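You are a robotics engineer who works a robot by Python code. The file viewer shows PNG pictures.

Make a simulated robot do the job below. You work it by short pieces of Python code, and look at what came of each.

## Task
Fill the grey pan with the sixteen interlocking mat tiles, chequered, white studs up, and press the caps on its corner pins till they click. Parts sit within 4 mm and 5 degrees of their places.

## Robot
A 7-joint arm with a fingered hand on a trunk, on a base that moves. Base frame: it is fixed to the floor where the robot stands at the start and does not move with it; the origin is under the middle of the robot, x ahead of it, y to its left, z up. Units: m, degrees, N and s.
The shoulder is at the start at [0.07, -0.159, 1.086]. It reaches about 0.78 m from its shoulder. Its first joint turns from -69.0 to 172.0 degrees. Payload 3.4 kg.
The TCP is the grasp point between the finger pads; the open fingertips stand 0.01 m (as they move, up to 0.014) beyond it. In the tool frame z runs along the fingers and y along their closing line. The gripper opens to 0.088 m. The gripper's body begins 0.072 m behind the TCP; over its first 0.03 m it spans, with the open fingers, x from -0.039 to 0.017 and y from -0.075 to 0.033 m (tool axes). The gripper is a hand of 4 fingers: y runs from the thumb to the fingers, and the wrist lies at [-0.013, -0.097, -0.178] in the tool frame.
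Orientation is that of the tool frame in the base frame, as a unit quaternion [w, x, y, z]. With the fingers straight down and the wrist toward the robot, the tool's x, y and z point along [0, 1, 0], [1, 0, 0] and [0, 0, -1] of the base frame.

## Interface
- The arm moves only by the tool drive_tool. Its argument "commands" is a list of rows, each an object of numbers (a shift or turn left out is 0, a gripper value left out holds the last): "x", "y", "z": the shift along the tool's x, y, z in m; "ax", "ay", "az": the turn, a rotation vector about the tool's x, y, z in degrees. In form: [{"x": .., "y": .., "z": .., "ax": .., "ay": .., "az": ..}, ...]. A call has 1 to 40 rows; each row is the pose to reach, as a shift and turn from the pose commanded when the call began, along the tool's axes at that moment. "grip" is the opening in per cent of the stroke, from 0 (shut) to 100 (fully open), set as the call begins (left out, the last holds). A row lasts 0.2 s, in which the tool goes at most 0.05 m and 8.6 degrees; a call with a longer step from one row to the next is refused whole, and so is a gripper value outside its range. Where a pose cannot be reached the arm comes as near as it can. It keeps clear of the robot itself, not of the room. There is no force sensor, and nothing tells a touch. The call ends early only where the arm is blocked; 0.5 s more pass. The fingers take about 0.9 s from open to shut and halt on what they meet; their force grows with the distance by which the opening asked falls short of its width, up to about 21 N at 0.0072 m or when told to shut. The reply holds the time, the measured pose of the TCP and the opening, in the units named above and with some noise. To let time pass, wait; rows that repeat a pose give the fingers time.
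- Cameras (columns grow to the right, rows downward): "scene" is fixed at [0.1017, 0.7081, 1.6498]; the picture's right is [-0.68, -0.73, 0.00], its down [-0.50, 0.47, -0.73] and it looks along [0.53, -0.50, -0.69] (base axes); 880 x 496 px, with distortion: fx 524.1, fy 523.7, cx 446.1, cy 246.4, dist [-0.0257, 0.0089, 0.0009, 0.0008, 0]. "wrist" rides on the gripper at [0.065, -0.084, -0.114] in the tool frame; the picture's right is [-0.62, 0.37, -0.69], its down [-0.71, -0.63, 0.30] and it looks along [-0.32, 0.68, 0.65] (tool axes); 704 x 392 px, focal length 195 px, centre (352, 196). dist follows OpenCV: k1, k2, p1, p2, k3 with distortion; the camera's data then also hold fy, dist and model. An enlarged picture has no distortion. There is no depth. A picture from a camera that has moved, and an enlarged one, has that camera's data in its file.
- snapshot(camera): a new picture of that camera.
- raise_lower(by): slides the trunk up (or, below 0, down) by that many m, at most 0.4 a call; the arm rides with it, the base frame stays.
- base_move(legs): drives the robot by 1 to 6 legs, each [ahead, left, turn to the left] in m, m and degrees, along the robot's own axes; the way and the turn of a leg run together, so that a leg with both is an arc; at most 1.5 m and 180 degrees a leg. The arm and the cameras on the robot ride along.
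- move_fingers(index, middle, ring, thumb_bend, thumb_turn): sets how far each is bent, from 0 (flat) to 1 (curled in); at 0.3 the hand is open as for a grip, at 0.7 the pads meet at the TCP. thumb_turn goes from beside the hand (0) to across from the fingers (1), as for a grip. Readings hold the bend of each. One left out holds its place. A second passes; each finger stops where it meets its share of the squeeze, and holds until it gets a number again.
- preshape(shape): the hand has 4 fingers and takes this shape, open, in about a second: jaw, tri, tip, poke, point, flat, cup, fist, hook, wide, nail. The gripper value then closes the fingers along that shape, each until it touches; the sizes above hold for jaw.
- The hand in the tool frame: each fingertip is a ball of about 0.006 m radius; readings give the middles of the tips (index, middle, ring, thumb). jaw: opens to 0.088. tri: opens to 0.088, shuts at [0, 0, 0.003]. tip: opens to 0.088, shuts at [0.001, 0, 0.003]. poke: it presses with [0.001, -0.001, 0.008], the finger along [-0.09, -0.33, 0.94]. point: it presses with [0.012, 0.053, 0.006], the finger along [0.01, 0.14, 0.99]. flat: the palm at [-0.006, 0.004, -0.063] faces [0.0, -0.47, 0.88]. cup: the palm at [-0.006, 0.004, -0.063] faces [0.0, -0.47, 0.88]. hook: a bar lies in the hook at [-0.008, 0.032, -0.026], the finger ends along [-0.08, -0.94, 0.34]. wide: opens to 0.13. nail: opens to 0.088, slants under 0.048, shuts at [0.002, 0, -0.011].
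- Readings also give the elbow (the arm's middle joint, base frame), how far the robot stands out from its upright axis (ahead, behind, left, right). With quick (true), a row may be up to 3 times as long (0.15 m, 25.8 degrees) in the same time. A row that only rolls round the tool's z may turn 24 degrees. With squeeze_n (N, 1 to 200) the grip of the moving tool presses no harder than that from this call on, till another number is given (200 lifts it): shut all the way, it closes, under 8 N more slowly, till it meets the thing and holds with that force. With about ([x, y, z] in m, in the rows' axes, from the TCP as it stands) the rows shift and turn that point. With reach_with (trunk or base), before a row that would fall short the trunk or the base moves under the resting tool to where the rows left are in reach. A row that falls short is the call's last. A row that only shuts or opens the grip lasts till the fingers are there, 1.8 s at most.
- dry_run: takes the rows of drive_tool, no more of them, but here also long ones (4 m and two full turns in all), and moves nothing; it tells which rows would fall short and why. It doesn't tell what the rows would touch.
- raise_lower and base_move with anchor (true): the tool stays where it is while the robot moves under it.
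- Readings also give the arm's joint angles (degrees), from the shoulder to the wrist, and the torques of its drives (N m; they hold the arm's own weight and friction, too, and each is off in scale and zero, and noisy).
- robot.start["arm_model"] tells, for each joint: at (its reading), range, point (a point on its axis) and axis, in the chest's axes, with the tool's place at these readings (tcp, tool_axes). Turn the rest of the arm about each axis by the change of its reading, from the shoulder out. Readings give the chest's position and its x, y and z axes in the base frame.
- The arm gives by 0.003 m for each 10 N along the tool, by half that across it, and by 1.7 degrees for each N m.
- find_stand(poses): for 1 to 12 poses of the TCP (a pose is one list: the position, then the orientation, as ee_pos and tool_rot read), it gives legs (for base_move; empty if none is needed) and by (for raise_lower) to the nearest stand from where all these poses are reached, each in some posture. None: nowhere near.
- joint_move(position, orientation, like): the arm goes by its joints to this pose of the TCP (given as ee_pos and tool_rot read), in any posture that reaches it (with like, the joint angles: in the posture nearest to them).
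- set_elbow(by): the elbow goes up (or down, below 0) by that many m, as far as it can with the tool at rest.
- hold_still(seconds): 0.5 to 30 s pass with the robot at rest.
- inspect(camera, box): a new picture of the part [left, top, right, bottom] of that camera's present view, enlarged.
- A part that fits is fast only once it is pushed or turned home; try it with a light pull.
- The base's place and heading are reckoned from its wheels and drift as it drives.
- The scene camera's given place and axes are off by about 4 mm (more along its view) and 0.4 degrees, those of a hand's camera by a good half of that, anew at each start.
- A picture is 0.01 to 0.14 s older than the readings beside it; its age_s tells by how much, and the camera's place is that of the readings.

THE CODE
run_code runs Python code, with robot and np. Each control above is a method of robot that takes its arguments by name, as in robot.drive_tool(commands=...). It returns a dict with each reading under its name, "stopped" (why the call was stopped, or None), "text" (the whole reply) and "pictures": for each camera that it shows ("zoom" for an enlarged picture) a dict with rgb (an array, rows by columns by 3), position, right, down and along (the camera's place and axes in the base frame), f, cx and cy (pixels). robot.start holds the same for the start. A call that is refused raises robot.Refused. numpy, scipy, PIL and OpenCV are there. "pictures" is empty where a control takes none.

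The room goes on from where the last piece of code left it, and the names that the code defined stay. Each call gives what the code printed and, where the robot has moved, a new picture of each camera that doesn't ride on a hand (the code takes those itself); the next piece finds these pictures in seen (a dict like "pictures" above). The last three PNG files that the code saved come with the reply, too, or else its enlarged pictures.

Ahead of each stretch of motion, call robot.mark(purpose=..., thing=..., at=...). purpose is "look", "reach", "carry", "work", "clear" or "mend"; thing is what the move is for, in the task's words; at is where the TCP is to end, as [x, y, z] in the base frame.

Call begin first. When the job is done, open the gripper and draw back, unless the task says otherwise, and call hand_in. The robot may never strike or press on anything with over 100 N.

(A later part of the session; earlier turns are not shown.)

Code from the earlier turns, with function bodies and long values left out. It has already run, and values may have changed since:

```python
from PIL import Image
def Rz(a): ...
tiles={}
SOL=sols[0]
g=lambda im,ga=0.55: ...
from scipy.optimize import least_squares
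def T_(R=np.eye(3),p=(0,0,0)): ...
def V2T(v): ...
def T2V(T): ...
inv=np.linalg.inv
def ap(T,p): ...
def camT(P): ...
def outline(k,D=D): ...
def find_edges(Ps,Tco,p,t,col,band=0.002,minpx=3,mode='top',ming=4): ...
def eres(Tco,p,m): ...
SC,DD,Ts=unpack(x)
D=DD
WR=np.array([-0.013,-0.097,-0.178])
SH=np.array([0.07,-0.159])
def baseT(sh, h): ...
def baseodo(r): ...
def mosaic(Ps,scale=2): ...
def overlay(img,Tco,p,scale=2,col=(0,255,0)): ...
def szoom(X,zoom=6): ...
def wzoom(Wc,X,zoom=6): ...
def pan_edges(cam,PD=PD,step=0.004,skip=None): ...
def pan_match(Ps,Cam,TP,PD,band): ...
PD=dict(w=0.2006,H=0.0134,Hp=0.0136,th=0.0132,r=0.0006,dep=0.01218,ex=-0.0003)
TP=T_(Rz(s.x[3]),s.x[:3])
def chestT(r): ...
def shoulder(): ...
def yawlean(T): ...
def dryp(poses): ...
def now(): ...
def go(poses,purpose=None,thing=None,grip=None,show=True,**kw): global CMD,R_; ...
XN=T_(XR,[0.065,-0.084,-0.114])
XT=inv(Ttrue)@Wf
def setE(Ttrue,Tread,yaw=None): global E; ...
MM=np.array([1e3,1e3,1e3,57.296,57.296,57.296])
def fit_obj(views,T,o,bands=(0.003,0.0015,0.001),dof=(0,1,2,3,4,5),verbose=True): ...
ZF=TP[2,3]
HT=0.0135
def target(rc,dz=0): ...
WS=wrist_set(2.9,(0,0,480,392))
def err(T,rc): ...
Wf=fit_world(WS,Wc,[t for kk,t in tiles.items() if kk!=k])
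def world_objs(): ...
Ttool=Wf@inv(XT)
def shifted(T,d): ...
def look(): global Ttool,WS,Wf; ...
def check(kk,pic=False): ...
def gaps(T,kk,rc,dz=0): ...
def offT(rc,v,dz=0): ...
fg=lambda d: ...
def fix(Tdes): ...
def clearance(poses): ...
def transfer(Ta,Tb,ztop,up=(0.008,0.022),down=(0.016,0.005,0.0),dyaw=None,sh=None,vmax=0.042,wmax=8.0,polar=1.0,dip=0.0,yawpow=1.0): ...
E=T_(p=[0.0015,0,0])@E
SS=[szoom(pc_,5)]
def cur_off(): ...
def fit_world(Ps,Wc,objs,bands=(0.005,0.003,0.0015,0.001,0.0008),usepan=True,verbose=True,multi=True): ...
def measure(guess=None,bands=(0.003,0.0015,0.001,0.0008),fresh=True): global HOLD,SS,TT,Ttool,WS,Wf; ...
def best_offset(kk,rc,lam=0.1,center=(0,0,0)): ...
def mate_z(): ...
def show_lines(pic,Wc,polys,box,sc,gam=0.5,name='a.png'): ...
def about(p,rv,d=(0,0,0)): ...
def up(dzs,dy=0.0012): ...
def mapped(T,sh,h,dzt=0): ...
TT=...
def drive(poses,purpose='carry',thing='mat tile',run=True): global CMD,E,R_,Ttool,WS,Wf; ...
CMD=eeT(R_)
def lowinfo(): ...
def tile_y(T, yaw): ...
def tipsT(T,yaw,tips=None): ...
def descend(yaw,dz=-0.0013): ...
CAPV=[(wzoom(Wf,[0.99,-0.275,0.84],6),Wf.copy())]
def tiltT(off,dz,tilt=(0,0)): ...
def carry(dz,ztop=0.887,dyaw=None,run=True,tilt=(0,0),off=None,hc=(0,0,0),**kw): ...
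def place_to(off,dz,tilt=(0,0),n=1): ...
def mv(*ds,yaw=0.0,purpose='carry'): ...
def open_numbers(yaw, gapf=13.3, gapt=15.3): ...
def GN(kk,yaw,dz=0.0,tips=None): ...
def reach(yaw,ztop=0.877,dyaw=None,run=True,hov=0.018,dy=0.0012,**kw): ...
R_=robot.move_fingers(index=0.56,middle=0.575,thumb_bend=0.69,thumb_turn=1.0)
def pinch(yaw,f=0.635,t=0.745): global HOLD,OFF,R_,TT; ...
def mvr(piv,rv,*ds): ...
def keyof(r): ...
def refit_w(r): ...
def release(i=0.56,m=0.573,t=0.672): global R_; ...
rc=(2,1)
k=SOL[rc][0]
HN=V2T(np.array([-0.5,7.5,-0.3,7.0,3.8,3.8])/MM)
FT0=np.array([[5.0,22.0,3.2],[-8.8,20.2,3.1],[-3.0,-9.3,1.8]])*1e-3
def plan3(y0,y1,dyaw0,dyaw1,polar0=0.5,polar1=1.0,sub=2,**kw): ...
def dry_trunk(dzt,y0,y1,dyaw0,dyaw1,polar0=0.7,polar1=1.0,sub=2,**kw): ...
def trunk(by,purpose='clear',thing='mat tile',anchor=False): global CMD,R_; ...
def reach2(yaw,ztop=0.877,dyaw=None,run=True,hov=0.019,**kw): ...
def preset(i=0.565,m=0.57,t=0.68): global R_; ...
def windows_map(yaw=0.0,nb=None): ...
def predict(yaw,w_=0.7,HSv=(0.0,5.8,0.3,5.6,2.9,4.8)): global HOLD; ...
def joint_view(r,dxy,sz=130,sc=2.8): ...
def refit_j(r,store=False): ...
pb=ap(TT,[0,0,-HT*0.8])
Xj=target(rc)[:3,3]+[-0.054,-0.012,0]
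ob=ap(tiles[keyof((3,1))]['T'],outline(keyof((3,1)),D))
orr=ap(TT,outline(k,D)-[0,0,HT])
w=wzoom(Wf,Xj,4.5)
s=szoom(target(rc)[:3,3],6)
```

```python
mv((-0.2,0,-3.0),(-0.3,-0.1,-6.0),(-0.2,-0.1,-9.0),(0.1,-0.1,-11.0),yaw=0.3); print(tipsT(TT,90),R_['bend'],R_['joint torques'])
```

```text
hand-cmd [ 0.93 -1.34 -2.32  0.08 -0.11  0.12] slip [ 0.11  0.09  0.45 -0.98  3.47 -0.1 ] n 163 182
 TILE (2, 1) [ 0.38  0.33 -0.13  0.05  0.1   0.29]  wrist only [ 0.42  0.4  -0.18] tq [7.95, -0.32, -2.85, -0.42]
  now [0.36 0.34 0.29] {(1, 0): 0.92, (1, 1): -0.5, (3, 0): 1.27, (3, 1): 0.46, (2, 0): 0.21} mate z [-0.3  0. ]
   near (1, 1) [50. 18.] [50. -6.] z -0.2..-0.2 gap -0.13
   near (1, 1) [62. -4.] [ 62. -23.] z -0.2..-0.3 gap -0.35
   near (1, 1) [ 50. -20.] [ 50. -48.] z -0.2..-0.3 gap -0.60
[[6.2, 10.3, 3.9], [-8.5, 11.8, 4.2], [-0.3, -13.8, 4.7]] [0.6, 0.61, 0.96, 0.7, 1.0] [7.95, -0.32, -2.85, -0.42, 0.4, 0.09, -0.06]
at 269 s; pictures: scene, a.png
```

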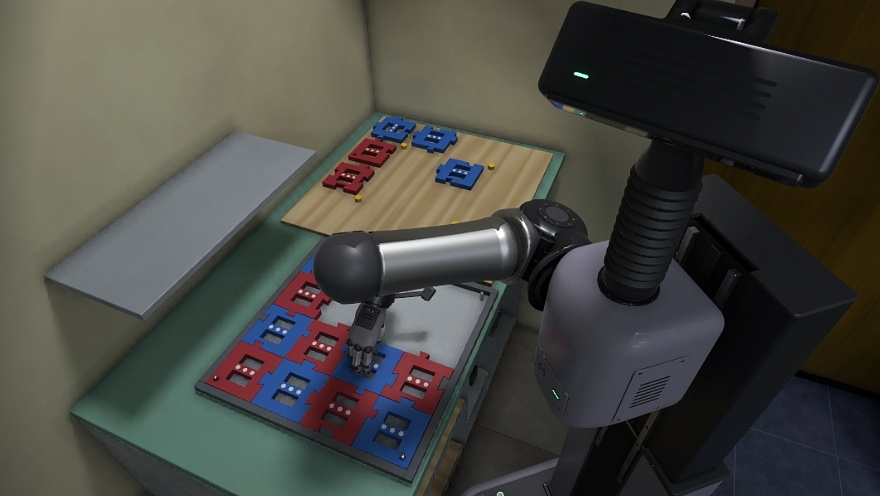

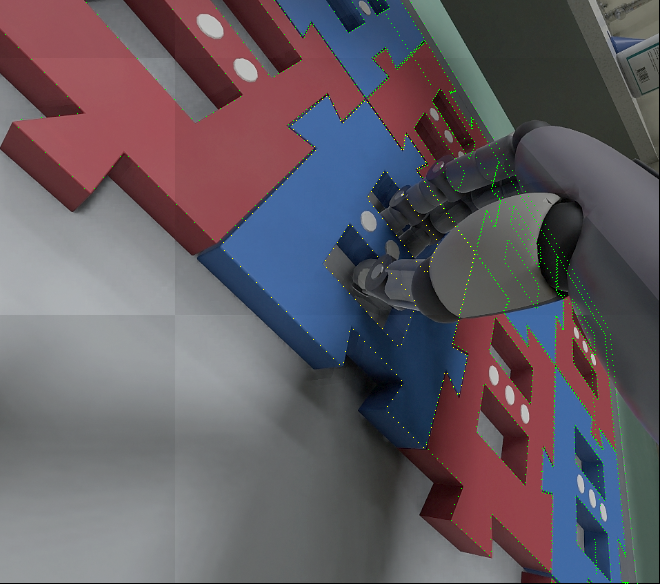

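```python
print((np.array(R_['fingertips'])[[0,1,3]]*1e3).round(1).tolist(),(T2V(inv(Ttool)@tile_y(TT,90))*MM).round(2))
release(0.57,0.585,0.66); look(); print(tipsT(TT,90)); Image.fromarray(g(wzoom(Wf,ap(Ttool,[0,0.005,0]),6)['rgb'],0.45)).save('a.png')
prc=rc
def PkN(kk,y): return tile_y(tiles[kk]['T'],y)@inv(HN)
def PlN(r,y): return tile_y(target(r),y)@inv(HN)
J={}
for r,y0,y1 in (((1,2),-90,90),((2,2),-90,90),((2,3),0,90),((3,2),-90,-90),((3,2),90,90),((3,3),-90,90)):
    kk=SOL[r][0]; J[(r,y0)]=(PkN(kk,y0),PlN(r,y1),y0,y1); print(r,kk,y0,y1,ap(J[(r,y0)][0],WR).round(3),ap(J[(r,y0)][1],WR).round(3))
print(chestT(R_)[:3,3],R_['trunk travel left (down, up)'])
```

```text
[[5.4, 14.8, 3.8], [-9.3, 15.7, 5.2], [-0.2, -9.5, 2.3]] [-0.7   4.77 -0.83  6.27  3.88  2.25]
released [0.57, 0.58, 0.96, 0.59, 1.0] [[4.7, 20.3, 4.4], [-9.0, 16.8, 5.6], [-0.6, -15.3, 2.4]]
 cam n 1471 inl 1272 med 0.27
 hand-cmd [ 1.32 -0.09 -1.78  0.04 -0.02  0.16] table [-1.42 -0.35  1.67] read-cmd [ 2.69 -3.2  -1.35 -0.   -0.05  0.12]
[[6.1, 17.1, 4.3], [-7.8, 14.2, 4.9], [-0.5, -18.3, 5.8]]
(1, 2) (1, 3) -90 90 [ 0.917 -0.476  1.01 ] [ 0.842 -0.08   1.002]
(2, 2) (0, 1) -90 90 [ 1.048 -0.215  1.01 ] [ 0.742 -0.08   1.002]
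(2, 3) (0, 3) 0 90 [ 0.932 -0.61   1.01 ] [ 0.742 -0.18   1.002]
(3, 2) (2, 2) -90 -90 [ 0.786 -0.346  1.01 ] [0.625 0.17  1.002]
(3, 2) (2, 2) 90 90 [ 0.804 -0.595  1.01 ] [ 0.642 -0.08   1.002]
(3, 3) (0, 2) -90 90 [ 1.048 -0.345  1.01 ] [ 0.642 -0.18   1.002]
[0.2306 0.2392 1.1431] [-0.76, 0.08]
at 270 s; pictures: scene, a.png
```

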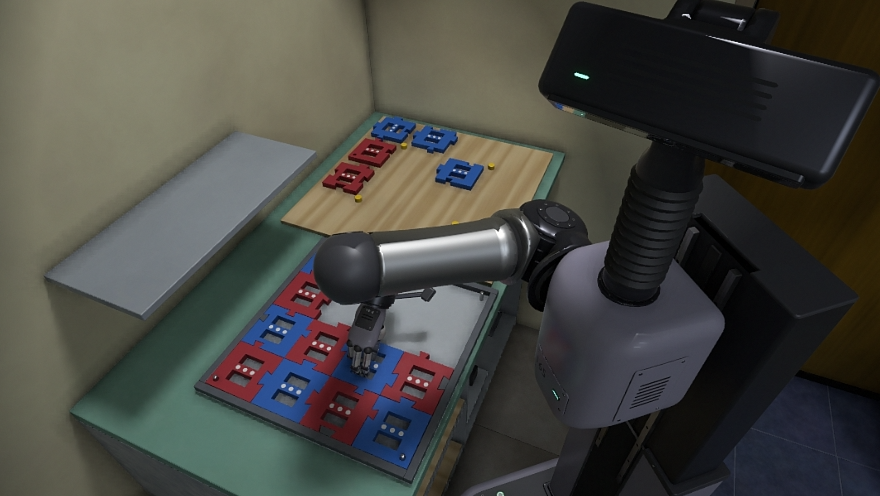

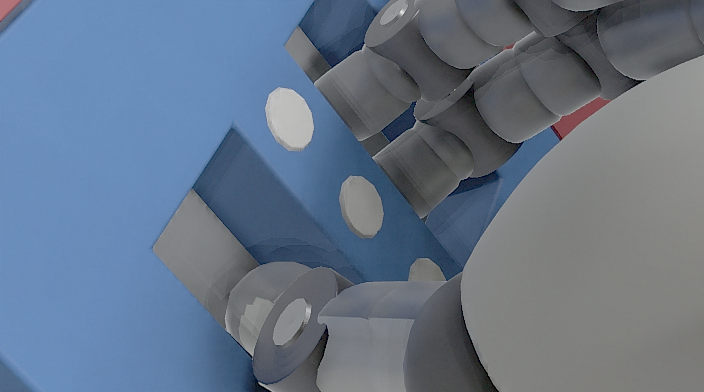

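```python
def ext(h): h=np.radians(h); return 0.121*(abs(np.cos(h))+abs(np.sin(h)))+0.104
def stand(h,Y,lim=0.596): 
    R=Rz(np.radians(h))[:2,:2]; return (float(lim-ext(h)+(R@SH)[0]),Y)
def chain2(seq,sh,h,dzt,sub=3,polar=1.0):
    P=[];cur=now(); lab=[]; import re
    for nm,T,dy in seq:
        Tm=mapped(T,sh,h,dzt); ya=yawlean(cur)[0]; yb=yawlean(Tm)[0]; d=yb-ya; d=dy+((d-dy+180)%360-180)
        p=transfer(cur,Tm,0.885-dzt,up=(0.02,),down=(0.025,0),dyaw=d,polar=polar); p=p[2::sub][:-1]+p[-2:]; P+=p; lab+=[nm]*len(p); cur=Tm
    t=dryp(P); m=re.match(r'would fall short: row ([\d, ]+)',t)
    return (sorted(set(lab[int(i)-1] for i in m.group(1).replace(' ','').strip(',').split(','))),t[17:130]) if m else 'ok'
for h in (57,66,75):
  for Y in (-0.29,-0.33):
    for dzt in (-0.057,-0.09):
        sh=stand(h,Y); out=[]
        for key in (((1,2),-90),((2,2),-90),((2,3),0),((3,2),90),((3,3),-90)):
            A_,B_,y0,y1=J[key]; seq=[('pk',A_,y0-90-(h-40))]+([('pl',B_,y1-y0)] if key[0]!=(3,3) else [])
            r_=chain2(seq,sh,h,dzt,sub=4); out.append(r_ if r_=='ok' else (r_[0],r_[1][r_[1].find(':')+2:][:48]))
        print(h,np.round(sh,3),dzt,out)
```

```text
57 [ 0.496 -0.29 ] -0.057 ['ok', 'ok', 'ok', 'ok', 'ok']
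57 [ 0.496 -0.29 ] -0.09 ['ok', 'ok', 'ok', 'ok', 'ok']
57 [ 0.496 -0.33 ] -0.057 ['ok', 'ok', 'ok', 'ok', 'ok']
57 [ 0.496 -0.33 ] -0.09 ['ok', 'ok', 'ok', 'ok', 'ok']
66 [ 0.506 -0.29 ] -0.057 ['ok', 'ok', 'ok', 'ok', 'ok']
66 [ 0.506 -0.29 ] -0.09 ['ok', 'ok', 'ok', 'ok', 'ok']
66 [ 0.506 -0.33 ] -0.057 ['ok', 'ok', 'ok', 'ok', 'ok']
66 [ 0.506 -0.33 ] -0.09 ['ok', 'ok', 'ok', 'ok', 'ok']
75 [ 0.516 -0.29 ] -0.057 ['ok', 'ok', 'ok', 'ok', 'ok']
75 [ 0.516 -0.29 ] -0.09 ['ok', 'ok', 'ok', 'ok', 'ok']
75 [ 0.516 -0.33 ] -0.057 ['ok', 'ok', 'ok', 'ok', 'ok']
75 [ 0.516 -0.33 ] -0.09 ['ok', 'ok', 'ok', 'ok', 'ok']
at 270 s; pictures: scene
```

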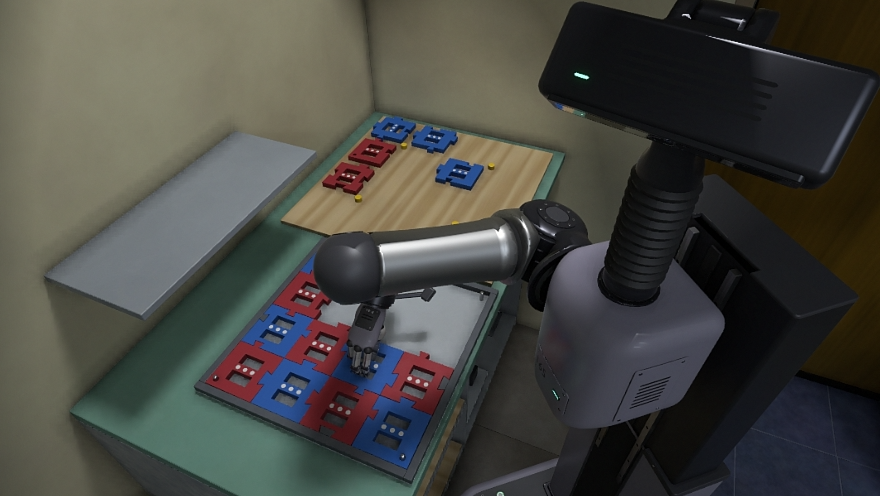

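```python
for h,Y,dzt in ((66,-0.33,0),(66,-0.30,0),(75,-0.33,0),(75,-0.36,0),(66,-0.35,-0.03),(75,-0.38,-0.03),(66,-0.33,0.06),(66,-0.33,0.03)):
        sh=stand(h,Y); out=[]
        for key in (((2,2),-90),((2,3),0),((3,2),90),((3,3),-90)):
            A_,B_,y0,y1=J[key]; seq=[('pk',A_,y0-90-(h-40)),('pl',B_,y1-y0)]
            r_=chain2(seq,sh,h,dzt,sub=4); out.append(r_ if r_=='ok' else (r_[0],r_[1][r_[1].find(':')+2:][:75]))
        print(h,np.round(sh,3),dzt,out)
```

```text
66 [ 0.506 -0.33 ] 0 ['ok', 'ok', 'ok', 'ok']
66 [ 0.506 -0.3  ] 0 ['ok', 'ok', 'ok', (['pl'], 'joint 4 at its end (1 is at the shoulder); short by 0.06 m and 14.0 degrees')]
75 [ 0.516 -0.33 ] 0 ['ok', 'ok', 'ok', (['pl'], 'joint 4 at its end (1 is at the shoulder); short by 0.013 m and 3.0 degrees')]
75 [ 0.516 -0.36 ] 0 ['ok', 'ok', 'ok', 'ok']
66 [ 0.506 -0.35 ] -0.03 ['ok', 'ok', 'ok', 'ok']
75 [ 0.516 -0.38 ] -0.03 ['ok', 'ok', 'ok', 'ok']
66 [ 0.506 -0.33 ] 0.06 [(['pk', 'pl'], 'the arm is stretched; short by 0.025 m and 2.0 degrees; another posture of '), 'ok', 'ok', 'ok']
66 [ 0.506 -0.33 ] 0.03 [(['pk'], 'the arm is stretched; short by 0.009 m and 0.0 degrees; another posture of '), 'ok', 'ok', 'ok']
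at 270 s; pictures: scene
```

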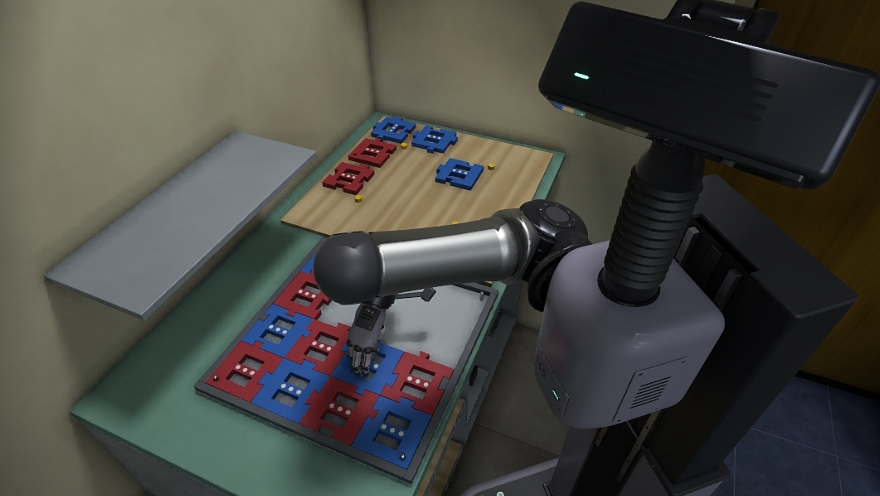

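```python
RS=(stand(72,-0.35),72); Bg=baseT(*RS); print(RS,Bg[:2,3])
via=T_(Rz(np.radians(55)),[0.308,-0.12,0]); drive([via,Bg],run=False)
rc=(1,2); k=SOL[rc][0]
Tb=mapped(GN(k,-90,0.05,FT0),*RS); u=up([0.004,0.012],0.0)
P=u+transfer(u[-1],Tb,0.89,up=(0.010,),down=(0.0,),dyaw=-210,polar=1.0); d=dryp(P); print(len(P),d,clearance(P),Tb[:3,3],np.array([T[:3,3] for T in P[::3]]).round(3).tolist())
if d.startswith('every') and len(P)<=40:
    go(P,'reach','mat tile'); 
    for kk,t in tiles.items():
        if 'rc' in t: check(kk)
    print(R_['elbow'],R_['stands out'],R_['bend'])
```

```text
((0.5123802809060936, -0.35), 72) [ 0.3395 -0.3674]
[[-0.179, -0.15, 14.504], [-0.208, -0.139, 17.0]] [0.592 0.586 0.582 0.579 0.579 0.581 0.581 0.579 0.58  0.583 0.588 0.596]
31 every row is in reach 0.0870979247560063 [ 0.6989 -0.3875  0.8954] [[0.735, 0.143, 0.838], [0.744, 0.139, 0.863], [0.803, 0.105, 0.885], [0.855, 0.048, 0.889], [0.889, -0.026, 0.89], [0.902, -0.108, 0.89], [0.89, -0.192, 0.89], [0.857, -0.267, 0.89], [0.806, -0.328, 0.89], [0.746, -0.369, 0.892], [0.699, -0.387, 0.895]]
t 277.2 ee-cmd [ 2.1  5.4 -0. ] [ 0.05 -0.07 -0.2 ] w 0.0327 q [139.2, 50.5, -79.7, 93.4, -25.1, -26.8, 98.6]
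placed (1, 0) [-0.13  0.71 -0.04] n 245 med 0.31
placed (0, 2) [-1.   -0.22 -0.19] n 242 med 0.09
placed (1, 1) [-0.07  0.58  0.09] n 252 med 0.05
placed (3, 0) [0.27 0.4  0.24] n 235 med 0.21
placed (0, 1) [-0.38  0.23 -0.36] n 253 med 0.26
placed (1, 3) [-0.71  0.72 -0.11] n 244 med 0.08
placed (3, 1) [ 0.23  0.05 -0.05] n 255 med 0.14
placed (2, 1) [0.4  0.21 0.23] n 255 med 0.26
placed (0, 3) [-0.28  0.28 -0.18] n 235 med 0.1
placed (2, 0) [ 0.4   0.56 -0.03] n 254 med 0.16
placed (0, 0) [-0.04  0.16 -0.65] n 235 med 0.36
[0.6649, 0.2261, 1.2546] [0.255, 0.256, 0.262, 0.675] [0.57, 0.58, 0.96, 0.6, 1.0]
at 277 s; pictures: scene, 2173_zoom.png, 2174_zoom.png, 2175_zoom.png
```

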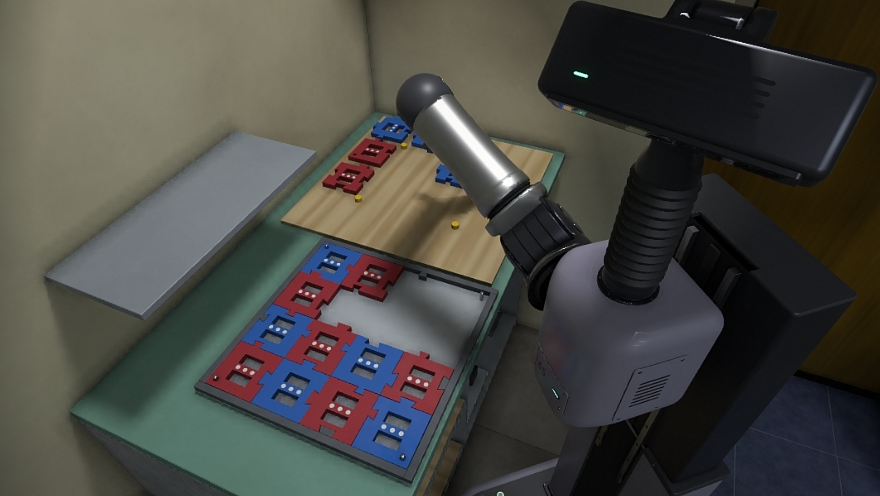

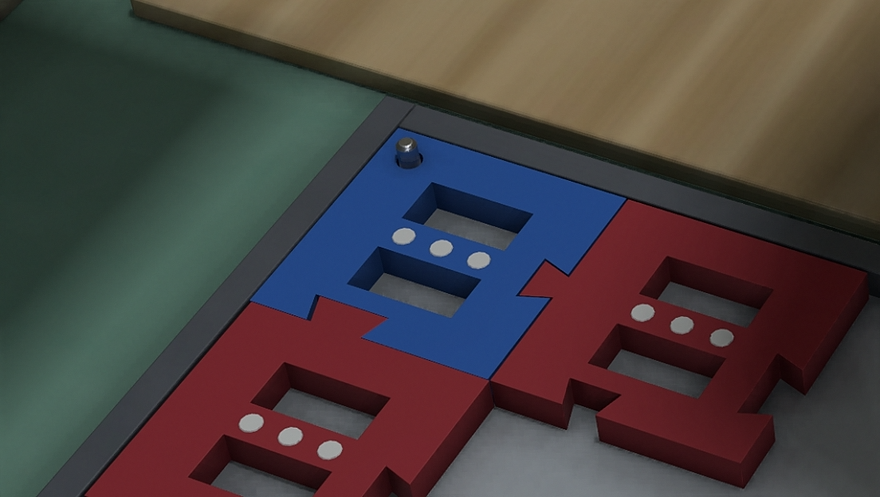

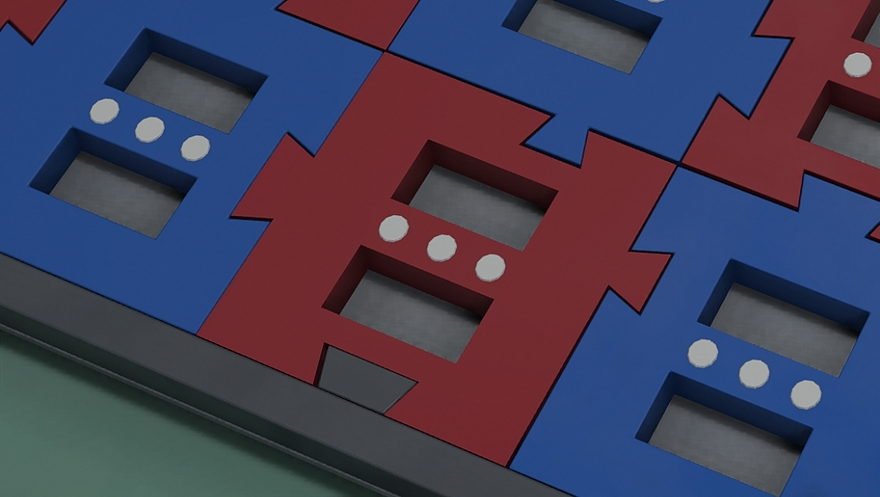

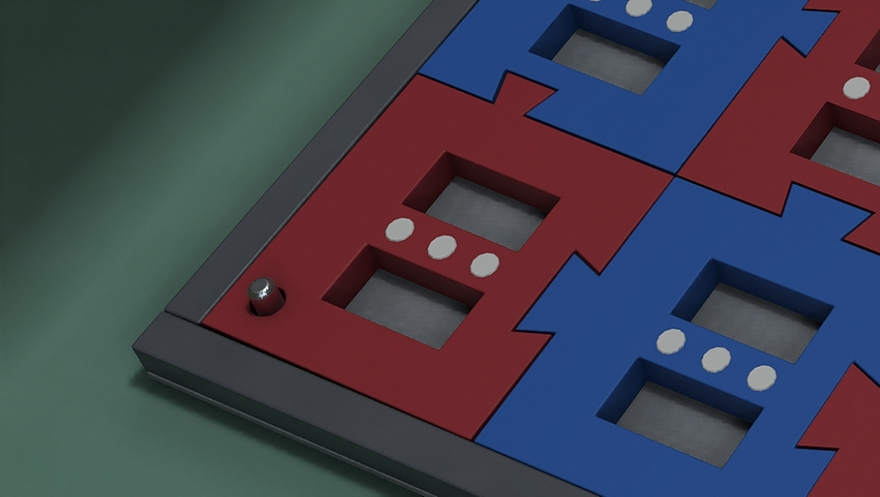

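```python
look(); offp=inv(now())@Ttool
drive([via,Bg],purpose='reach')
```

```text
cam n 244 inl 242 med 0.1
 hand-cmd [ 2.65 -0.31  1.07  0.01  0.01 -0.12] table [ 2.35 -1.05 -1.29] read-cmd [ 2.68  6.49  0.97 -0.05 -0.02 -0.22]
[[-0.179, -0.15, 14.604], [-0.208, -0.139, 17.0]] [0.592 0.586 0.582 0.579 0.579 0.581 0.581 0.579 0.58  0.583 0.588 0.596]
None 280.7 [0.4479, -0.1843, 94.8]
ee-cmd [-1.1  0.5 -0.1  0.   0.1 -0.1]
 cam n 180 inl 152 med 0.21
true-cmd [ 4.9  1.8 -0.4] [ 5.   -1.54 -0.14  0.11  0.17 -0.88]
at 281 s; pictures: scene, a.png
```

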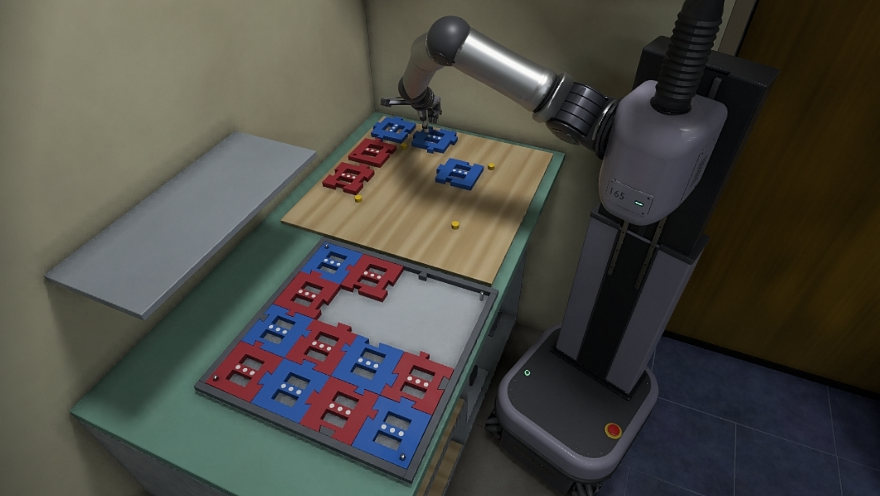

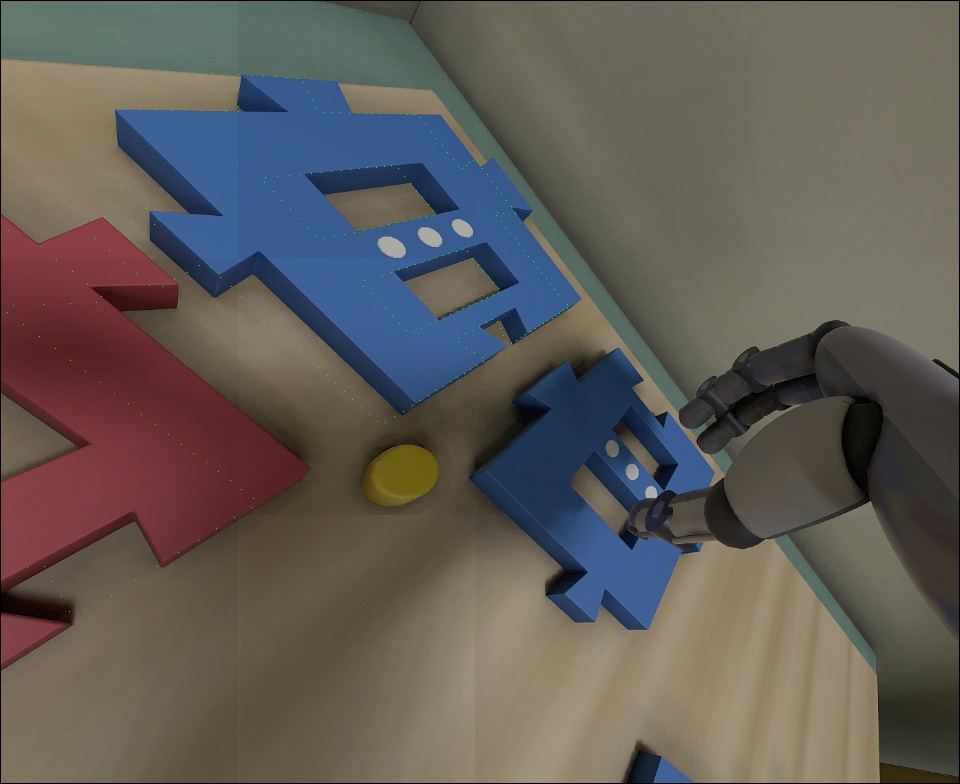

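```python
def nin(W,objs):
    n=0
    for t in objs:
        m=find_edges(WS,inv(W)@t['T'],t['p'],t['t'],t['col'],0.001)
        if len(m[0]): n+=(np.abs(eres(inv(W)@t['T'],t['p'],m))<0.7).sum()
    return n
def refind(objs,rng=0.014):
    global Wf,Ttool
    W0=E@camT(WS[0])@inv(XN)@XT; res=[]
    for dx in (-rng,0,rng):
        for dy in (-rng,0,rng):
            W=fit_world(WS,shifted(W0,[dx,dy,0]),objs,bands=(0.009,0.005,0.003,0.0015,0.001),verbose=False); res.append((nin(W,objs),W))
    print([r[0] for r in res]); Wf=max(res,key=lambda r:r[0])[1]; Ttool=Wf@inv(XT)
    print('true-cmd',((Ttool[:3,3]-now()[:3,3])*1e3).round(1),(T2V(inv(now())@Ttool)*MM).round(2))
    im=g(mosaic(WS),0.7)
    for t in objs: overlay(im,inv(Wf)@t['T'],t['p'])
    Image.fromarray(im[:,:960]).save('a.png')
refind([t for t in tiles.values() if 'rc' not in t])
```

```text
[np.int64(143), np.int64(143), np.int64(143), np.int64(143), np.int64(143), np.int64(186), np.int64(143), np.int64(143), np.int64(210)]
true-cmd [12.4 14.1 -0.4] [ 13.1  -13.24  -2.16  -0.06   0.13  -0.79]
at 281 s; pictures: a.png
```

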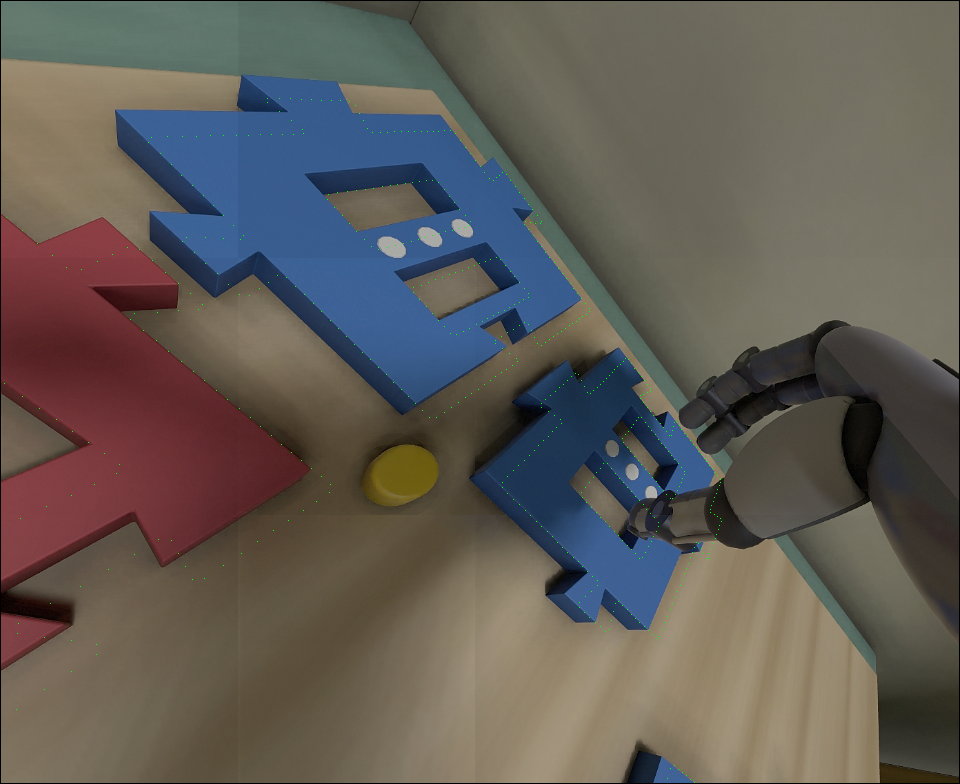

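```python
a_=0.04965
Xw=np.array([[1.057+a_,-0.601+a_],[1.057+a_,-0.601-a_],[1.057-a_,-0.601-a_],[1.057-a_,-0.601+a_],[0.926+a_,-0.601+a_],[0.926+a_,-0.601-a_],[0.926-a_,-0.601+a_],[1.057-a_,-0.47-a_]]); Xw=np.c_[Xw,np.full(8,0.846)]
U=np.array([[116,110],[442,115],[580,298],[407,405],[473,477],[617,350],[648,628],[310,467]])/2
W0=E@camT(WS[0])@inv(XN)@XT
def f_(v):
    pc=ap(inv(W0@V2T(v)),Xw); return (pc[:,:2]/pc[:,2:]*194.6+[352,196]-U).ravel()
s_=least_squares(f_,np.zeros(6),loss='soft_l1'); print(s_.fun.round(1)); W1=W0@V2T(s_.x); T1=W1@inv(XT); print(((T1[:3,3]-now()[:3,3])*1e3).round(1),(T2V(inv(now())@T1)*MM).round(2))
setE(T1@inv(offp),CMD); look(); setE(Ttool@inv(V2T(T2V(offp)*0.5)),CMD); look(); print(shoulder(),(E@baseodo(R_))[:2,3],np.degrees(T2V(E@baseodo(R_))[5]))
im=g(mosaic(WS),0.7)
for t in tiles.values(): overlay(im,inv(Wf)@t['T'],t['p'])
Image.fromarray(im[:,:960]).save('a.png')
```

```text
[-0.1  0.3 -0.6 -0.   0.3  0.8  2.8 -0.7  3.6 -3.3 -0.1 -1.2 -2.9  1.1 -0.7  0.6]
[ 4.7 13.6  2. ] [  5.23 -12.98  -3.95   0.46  -0.18  -1.16]
E -22.53 [-0.0001 -0.0207  0.004 ] tilt [0.5  0.34]
 cam n 554 inl 501 med 0.15
 hand-cmd [ 3.02 -0.99  3.38  0.04  0.05  0.15] table [ 2.73  0.76 -3.68] read-cmd [-1.84  2.99  1.46  0.03  0.1  -0.24]
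E -22.74 [ 0.0034 -0.0168  0.0009] tilt [ 0.03 -0.08]
 cam n 554 inl 502 med 0.15
 hand-cmd [ 1.34 -0.16  0.53  0.02  0.07 -0.05] table [ 1.29  0.18 -0.64] read-cmd [-1.84  2.99  1.46  0.03  0.1  -0.24]
[ 0.5181 -0.3422] [ 0.3453 -0.3598] 72.0638085842648
at 281 s; pictures: a.png
```

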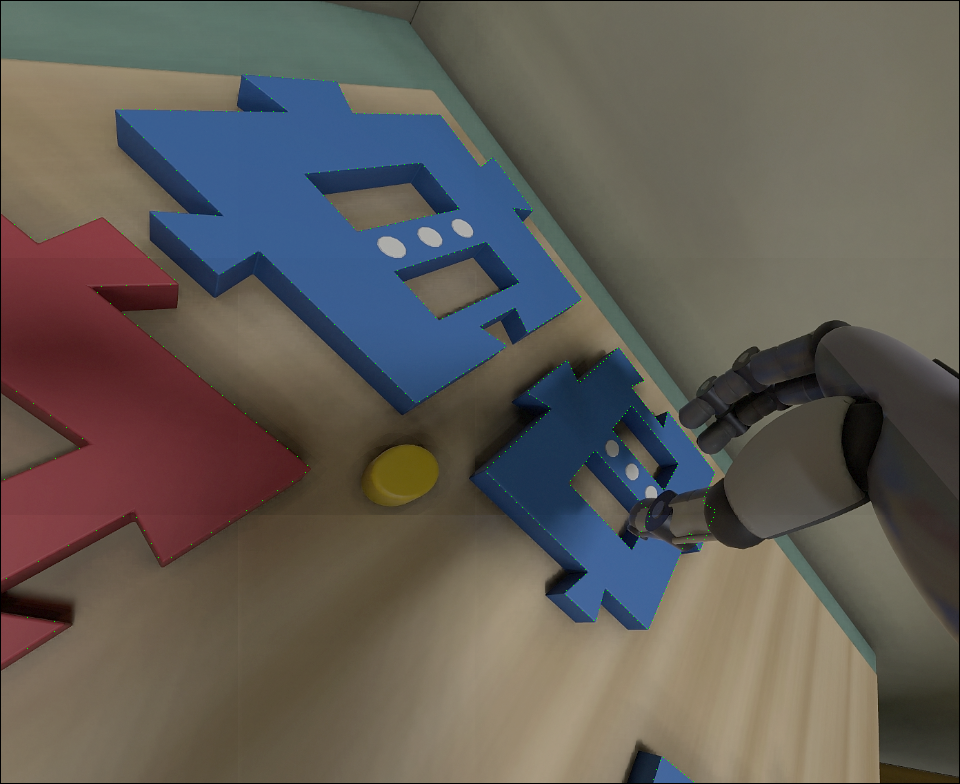

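```python
CAPV.append((wzoom(Wf,[0.99,-0.536,0.84],6),Wf.copy()))
def joint(T,W,band=0.0008):
    o=tiles[k]; near=[t for t in world_objs() if np.linalg.norm(t['T'][:2,3]-W[:2,3])<0.3]
    for it in range(2):
        Ms=[(t['T'],t['p'],find_edges(WS,inv(W)@t['T'],t['p'],t['t'],t['col'],band),int(t['col']=='B')) for t in near]+[(TP,pan_edges(ap(inv(TP),W[:3,3]),PD)[0],pan_match(WS,W,TP,PD,band),2)]
        Ms=[m for m in Ms if len(m[2][0])]
        m1=find_edges(WS,inv(W)@T,o['p'],o['t'],o['col'],band); m2=find_edges(SS,inv(SC)@T,o['p'],o['t'],o['col'],band)
        def f(v):
            Ci=inv(W@V2T(v[:6])); Tn=T@V2T(v[6:12]); dl=[v[12],v[13],0]
            return np.concatenate([eres(Ci@A_,p,m)-dl[c] for A_,p,m,c in Ms]+[eres(Ci@Tn,o['p'],m1)-v[14],eres(inv(SC)@Tn,o['p'],m2)-v[15],v[12:]*0.3])
        s=least_squares(f,np.zeros(16),loss='cauchy',f_scale=0.3,x_scale=[1e-3]*3+[3e-3]*3+[1e-3]*3+[2e-2]*3+[1]*4); W=W@V2T(s.x[:6]); T=T@V2T(s.x[6:12])
    global DL; DL=s.x[12:]
    return T,W,len(m1[0]),len(m2[0])
def check(kk,pic=False):
    t=tiles[kk]; S=[szoom(t['T'][:3,3],6)]; T=t['T'].copy()
    if 'rc' in t:
        e=err(T,t['rc']); T=T_(Rz(np.radians(e[5]))@target(t['rc'])[:3,:3],np.r_[T[:2,3],ZF+HT])
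    T=fit_obj([(S,SC)],T,t,bands=(0.003,0.0015,0.001),dof=(0,1,5),verbose=False)
    m=find_edges(S,inv(SC)@T,t['p'],t['t'],t['col'],0.0006)
    if len(m[0])>60:
        mk=lambda v:T@V2T(np.array([v[0],v[1],0,0,0,v[2]]))
        s=least_squares(lambda v:eres(inv(SC)@mk(v),t['p'],m)-v[3],np.zeros(4),loss='cauchy',f_scale=0.3,x_scale=[1e-3,1e-3,2e-2,1]); T=mk(s.x); t['T']=T
        print('placed',t.get('rc'),t['col'],err(T,t['rc'])[[0,1,5]] if 'rc' in t else '','n',len(s.fun),'med',np.median(np.abs(s.fun)).round(2),'dl',s.x[3].round(2))
    return S[0]
for kk,t in tiles.items():
    if 'rc' in t: check(kk)
OFF=best_offset(k,rc); print(OFF.round(2),fg(gaps(offT(rc,OFF),k,rc))); print(((ap(offT(rc,(0,0,0)),outline(k,D))-target(rc)[:3,3])[:,:2]*1e3).round(0).tolist()); windows_map(OFF[2])
preset()
P=[fix(GN(k,-90,z)) for z in (0.040,0.026,0.019)]; go(P,'reach','mat tile'); look(); print(tipsT(tiles[k]['T'],-90))
Image.fromarray(g(wzoom(Wf,Ttool[:3,3],4)['rgb'],0.5)).save('a.png')
```

```text
placed (1, 0) B [-0.09  0.62 -0.01] n 245 med 0.16 dl 0.36
placed (0, 2) R [-1.01 -0.23 -0.19] n 242 med 0.08 dl -0.05
placed (1, 1) R [-0.08  0.58  0.08] n 252 med 0.05 dl -0.01
placed (3, 0) B [0.23 0.44 0.25] n 235 med 0.08 dl 0.28
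placed (0, 1) B [-0.38  0.2  -0.34] n 253 med 0.09 dl 0.26
placed (1, 3) R [-0.67  0.7  -0.07] n 244 med 0.06 dl 0.04
placed (3, 1) R [ 0.21  0.06 -0.06] n 255 med 0.07 dl 0.13
placed (2, 1) B [0.31 0.17 0.21] n 255 med 0.1 dl 0.34
placed (0, 3) B [-0.3   0.17 -0.2 ] n 235 med 0.1 dl -0.05
placed (2, 0) R [ 0.41  0.57 -0.03] n 254 med 0.09 dl -0.16
placed (0, 0) R [-0.08  0.15 -0.46] n 235 med 0.1 dl 0.37
[-0.55  0.51 -0.19] {(0, 2): 0.23, (1, 1): 0.24, (0, 1): 0.95, (1, 3): 0.42, (2, 1): 0.38, (0, 3): 1.47}
[[-50.0, -50.0], [-50.0, -11.0], [-62.0, -15.0], [-62.0, 15.0], [-50.0, 11.0], [-50.0, 50.0], [-25.0, 50.0], [-30.0, 38.0], [1.0, 38.0], [-3.0, 50.0], [50.0, 50.0], [50.0, 25.0], [62.0, 29.0], [62.0, -1.0], [50.0, 3.0], [50.0, -50.0], [20.0, -50.0], [24.0, -62.0], [4.0, -62.0], [9.0, -50.0]]
cols Y 1.75 .. -1.25 [(0, 2), (1, 1), (1, 3)]
 1.50 ............. | ............. | .............
 1.25 ............. | ............. | .............
 1.00 ............. | ............. | .............
 0.75 ............. | ............. | .............
 0.50 ............. | ...+++....... | .............
 0.25 ............. | ...+#++++.... | .....++......
 0.00 ............. | ...+####++++. | ..+++++......
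-0.25 ............. | ...+####++++. | +++###+......
-0.50 ....++++++... | ...+#++++.... | +#####+......
-0.75 ....+####+... | ...+++....... | ++++##+......
-1.00 ....++###+... | ............. | ...++++......
-1.25 .....+##+.... | ............. | ......+......
-1.50 .....+##+.... | ............. | .............
preset [0.57, 0.56, 0.96, 0.67, 1.0] [[4.9, 20.4, 3.6], [-8.9, 20.8, 3.4], [0.7, -8.7, 1.9]]
t 283.5 ee-cmd [1.9 1.6 0.6] [ 0.01  0.27 -0.41] w 0.0157 q [133.9, 56.6, -75.2, 89.0, -25.6, -25.2, 100.8]
 cam n 434 inl 407 med 0.14
 hand-cmd [ 3.21  1.06 -0.26  0.01  0.25 -0.25] table [ 3.29 -0.82  0.16] read-cmd [ 0.21  2.91 -0.14 -0.    0.23 -0.43]
[[8.1, 15.1, -17.1], [-5.6, 16.3, -18.3], [1.9, -13.7, -15.6]]
at 284 s; pictures: scene, a.png
```

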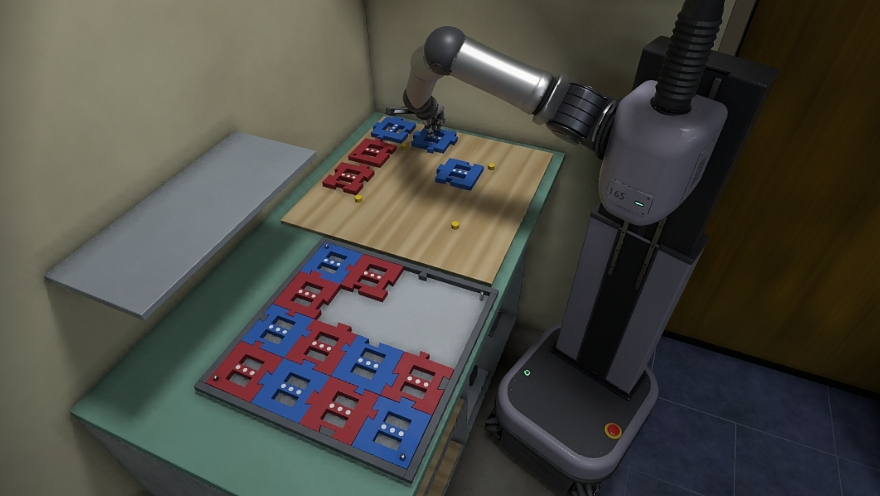

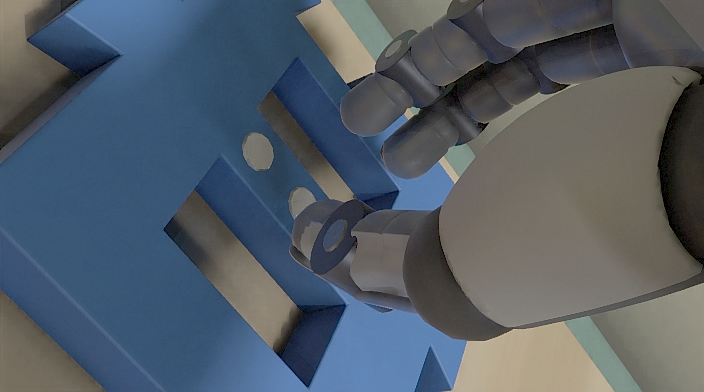

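```python
tp=descend(-90,dz=-0.0020)
if min(t_[2] for t_ in tp)>0.5:
    pinch(-90)
    if R_['grip_width']<0.014:
        predict(-90,HSv=(-0.5,5.6,0.1,5.8,4.0,4.0))
        P=carry(0.0215,dyaw=180,polar=0.6,tilt=(0,2.3),off=(-0.85,0.3,-0.15),hc=(0,0,-1)); print((T2V(inv(Ttool)@tile_y(TT,90))*MM).round(2),DL); lowinfo()
```

```text
cam n 374 inl 350 med 0.13
 hand-cmd [ 2.81 -0.43 -1.14 -0.04  0.18 -0.11] table [2.84 0.73 0.87] read-cmd [-0.61  1.49 -0.69 -0.15  0.16 -0.35]
tile moved [-0.2  0.   0.   0.   0.   0.1]
touch [ 0.7  0.6 -3.8] tips [[5.6, 12.6, 4.0], [-8.1, 13.7, 2.7], [-0.4, -16.2, 5.5]] [0.57, 0.56, 0.96, 0.68, 1.0]
 cam n 223 inl 220 med 0.11
 hand-cmd [ 2.57  0.21 -1.49 -0.17  0.23 -0.14] table [2.67 0.12 1.31] read-cmd [-0.72  2.07 -1.12 -0.27  0.15 -0.39]
held [-0.1  6.2 -0.9  7.2  3.9  3.7] tips [[4.7, 11.6, 4.8], [-8.2, 10.5, 4.2], [-0.2, -12.4, 4.9]] moved [-0.2  1.1 -0.4 -0.  -0.1 -0.1] [0.58, 0.6, 0.96, 0.72, 1.0] 0.0095
aim [-0.55  0.51 -0.19] {(0, 2): 0.23, (1, 1): 0.24, (0, 1): 0.95, (1, 3): 0.42, (2, 1): 0.38, (0, 3): 1.47}
29 every row is in reach 0.036
t 292.8 ee-cmd [ 1.8 -0.9  1. ] [ 0.03 -0.39 -0.3 ] w 0.0093 q [110.7, 5.7, -41.5, 89.1, -68.7, 59.4, 51.7]
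 hand-cmd [-0.93 -1.63  0.8  -0.09 -0.29 -0.03] slip [ 0.91  0.16 -0.29 -1.79  2.69 -3.78] n 151 189
 TILE (1, 2) [-0.18 -1.33 21.3   1.82 -0.68 -3.96]  wrist only [-0.21 -1.3  21.31] tq [12.28, -2.01, -3.56, -3.28]
hold [0.6 5.7 0. ] now [-0.04 -1.   -3.96] {(0, 2): -4.13, (1, 1): -2.63, (0, 1): 5.45, (1, 3): -2.92, (2, 1): 3.65, (0, 3): 3.84} [19.2 23.4] elbow [0.6224, 0.166, 1.2161]
[0.56 5.66 0.   4.64 1.01 7.6 ] [0.0474 0.0302 0.0624 0.1096]
   near (0, 2) [50. 45.] [52. 26.] z 23.4..22.8 gap -3.44
   near (0, 2) [61. 23.] [49. -9.] z 22.9..21.7 gap -4.13
   near (1, 1) [-46.  51.] [-28.  51.] z 22.3..22.6 gap -1.16
   near (1, 1) [-24.  50.] [-26.  40.] z 22.6..22.2 gap -2.63
   near (1, 3) [ 46. -50.] [ 21. -52.] z 20.4..20.0 gap -4.00
   near (1, 3) [ 19. -62.] [-16. -50.] z 19.6..19.6 gap -2.88
at 293 s; pictures: scene, a.png
```

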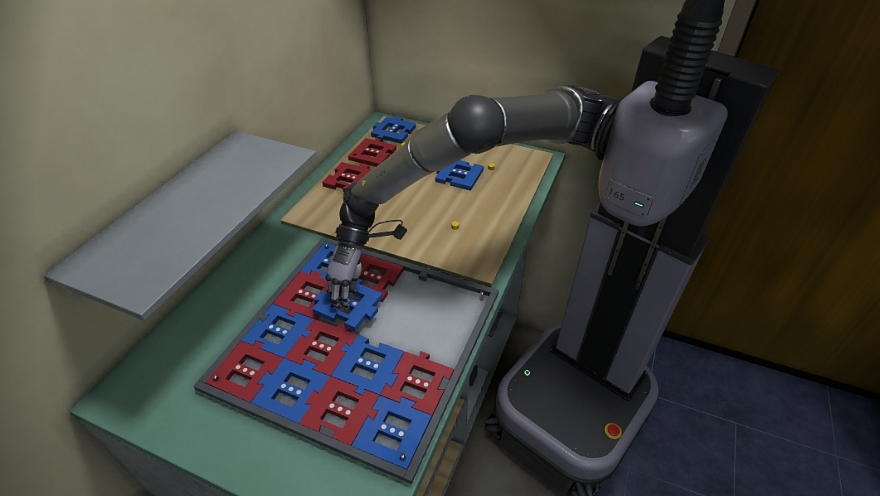

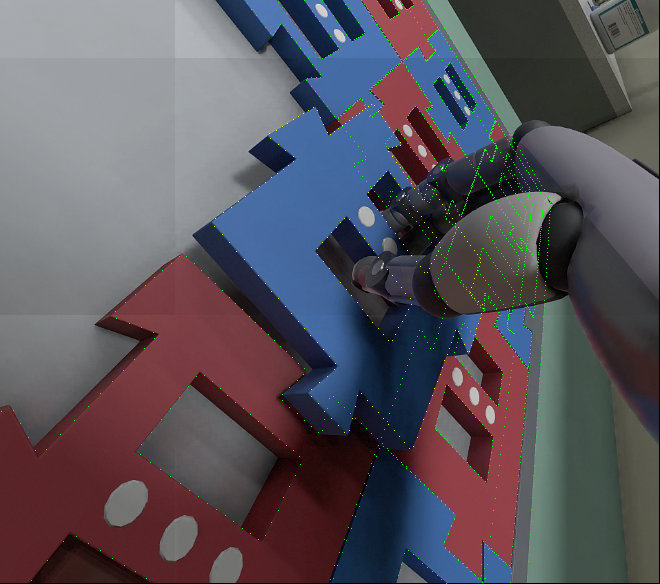

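```python
place_to((-0.9,0.2,-0.15),0.0178,(0,2.5)); lowinfo()
```

```text
hand-cmd [-0.22 -2.36  0.77  0.06 -0.11  0.12] slip [-0.01 -0.    0.03 -0.03  0.09  0.06] n 155 187
 TILE (1, 2) [-0.91 -0.6  17.78 -0.15  2.58 -0.22]  wrist only [-0.94 -0.57 17.76] tq [12.47, -1.31, -3.53, -3.38]
  now [-1.4  -0.63 -0.22] {(0, 2): -0.27, (1, 1): -1.02, (0, 1): 2.48, (1, 3): -0.76, (2, 1): 1.5, (0, 3): 2.33} mate z [14.9 20.2]
   near (0, 2) [60. -1.] [50.  2.] z 15.0..15.5 gap -0.27
   near (1, 1) [-1. 39.] [-3. 49.] z 17.7..17.7 gap -1.02
   near (1, 3) [ 48. -50.] [ 21. -50.] z 15.7..16.9 gap -0.76
   near (1, 3) [ 22. -62.] [-50. -50.] z 16.9..20.1 gap -0.72
at 294 s; pictures: scene, a.png
```

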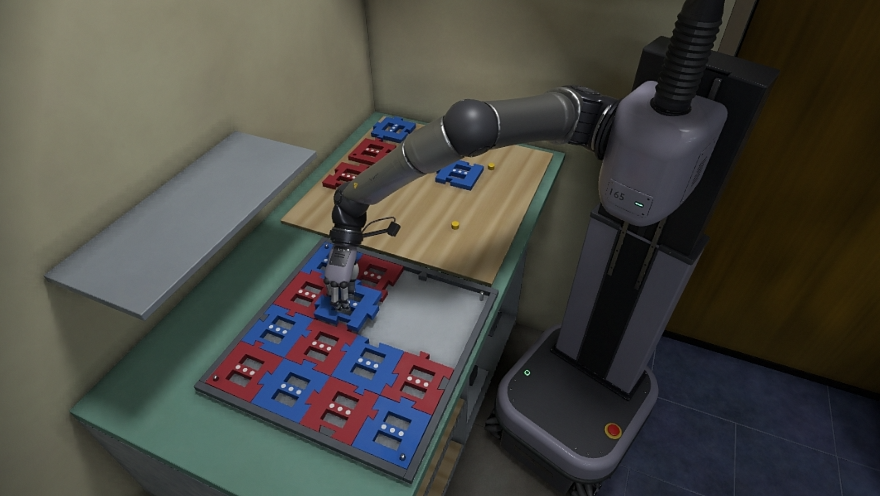

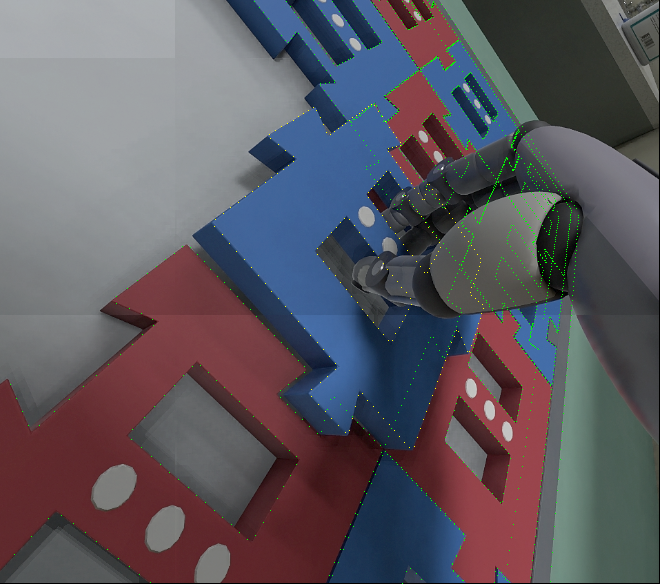

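```python
mv((0.6,1.1,-0.5),(0.6,1.1,-1.8),(0.6,1.1,-3.4))
```

```text
hand-cmd [-0.94 -2.39  0.87  0.01 -0.08  0.07] slip [ 0.16 -0.   -0.03 -0.26  1.89  0.07] n 161 188
 TILE (1, 2) [ 0.24  0.56 14.24  0.15  0.73 -0.11]  wrist only [ 0.24  0.64 14.17] tq [12.21, -0.97, -3.76, -2.65]
  now [ 0.1   0.59 -0.11] {(0, 2): -0.43, (1, 1): 0.5, (0, 1): 0.7, (1, 3): 0.13, (2, 1): 0.53, (0, 3): 1.06} mate z [13.5 15. ]
   near (0, 2) [50. 49.] [50. 26.] z 13.7..13.7 gap -0.33
   near (0, 2) [62. 29.] [62. -0.] z 13.5..13.5 gap -0.39
   near (0, 2) [50.  2.] [ 50. -49.] z 13.6..13.5 gap -0.43
   near (1, 3) [ 20. -50.] [ 22. -56.] z 13.9..13.8 gap 0.13
at 295 s; pictures: scene, a.png
```

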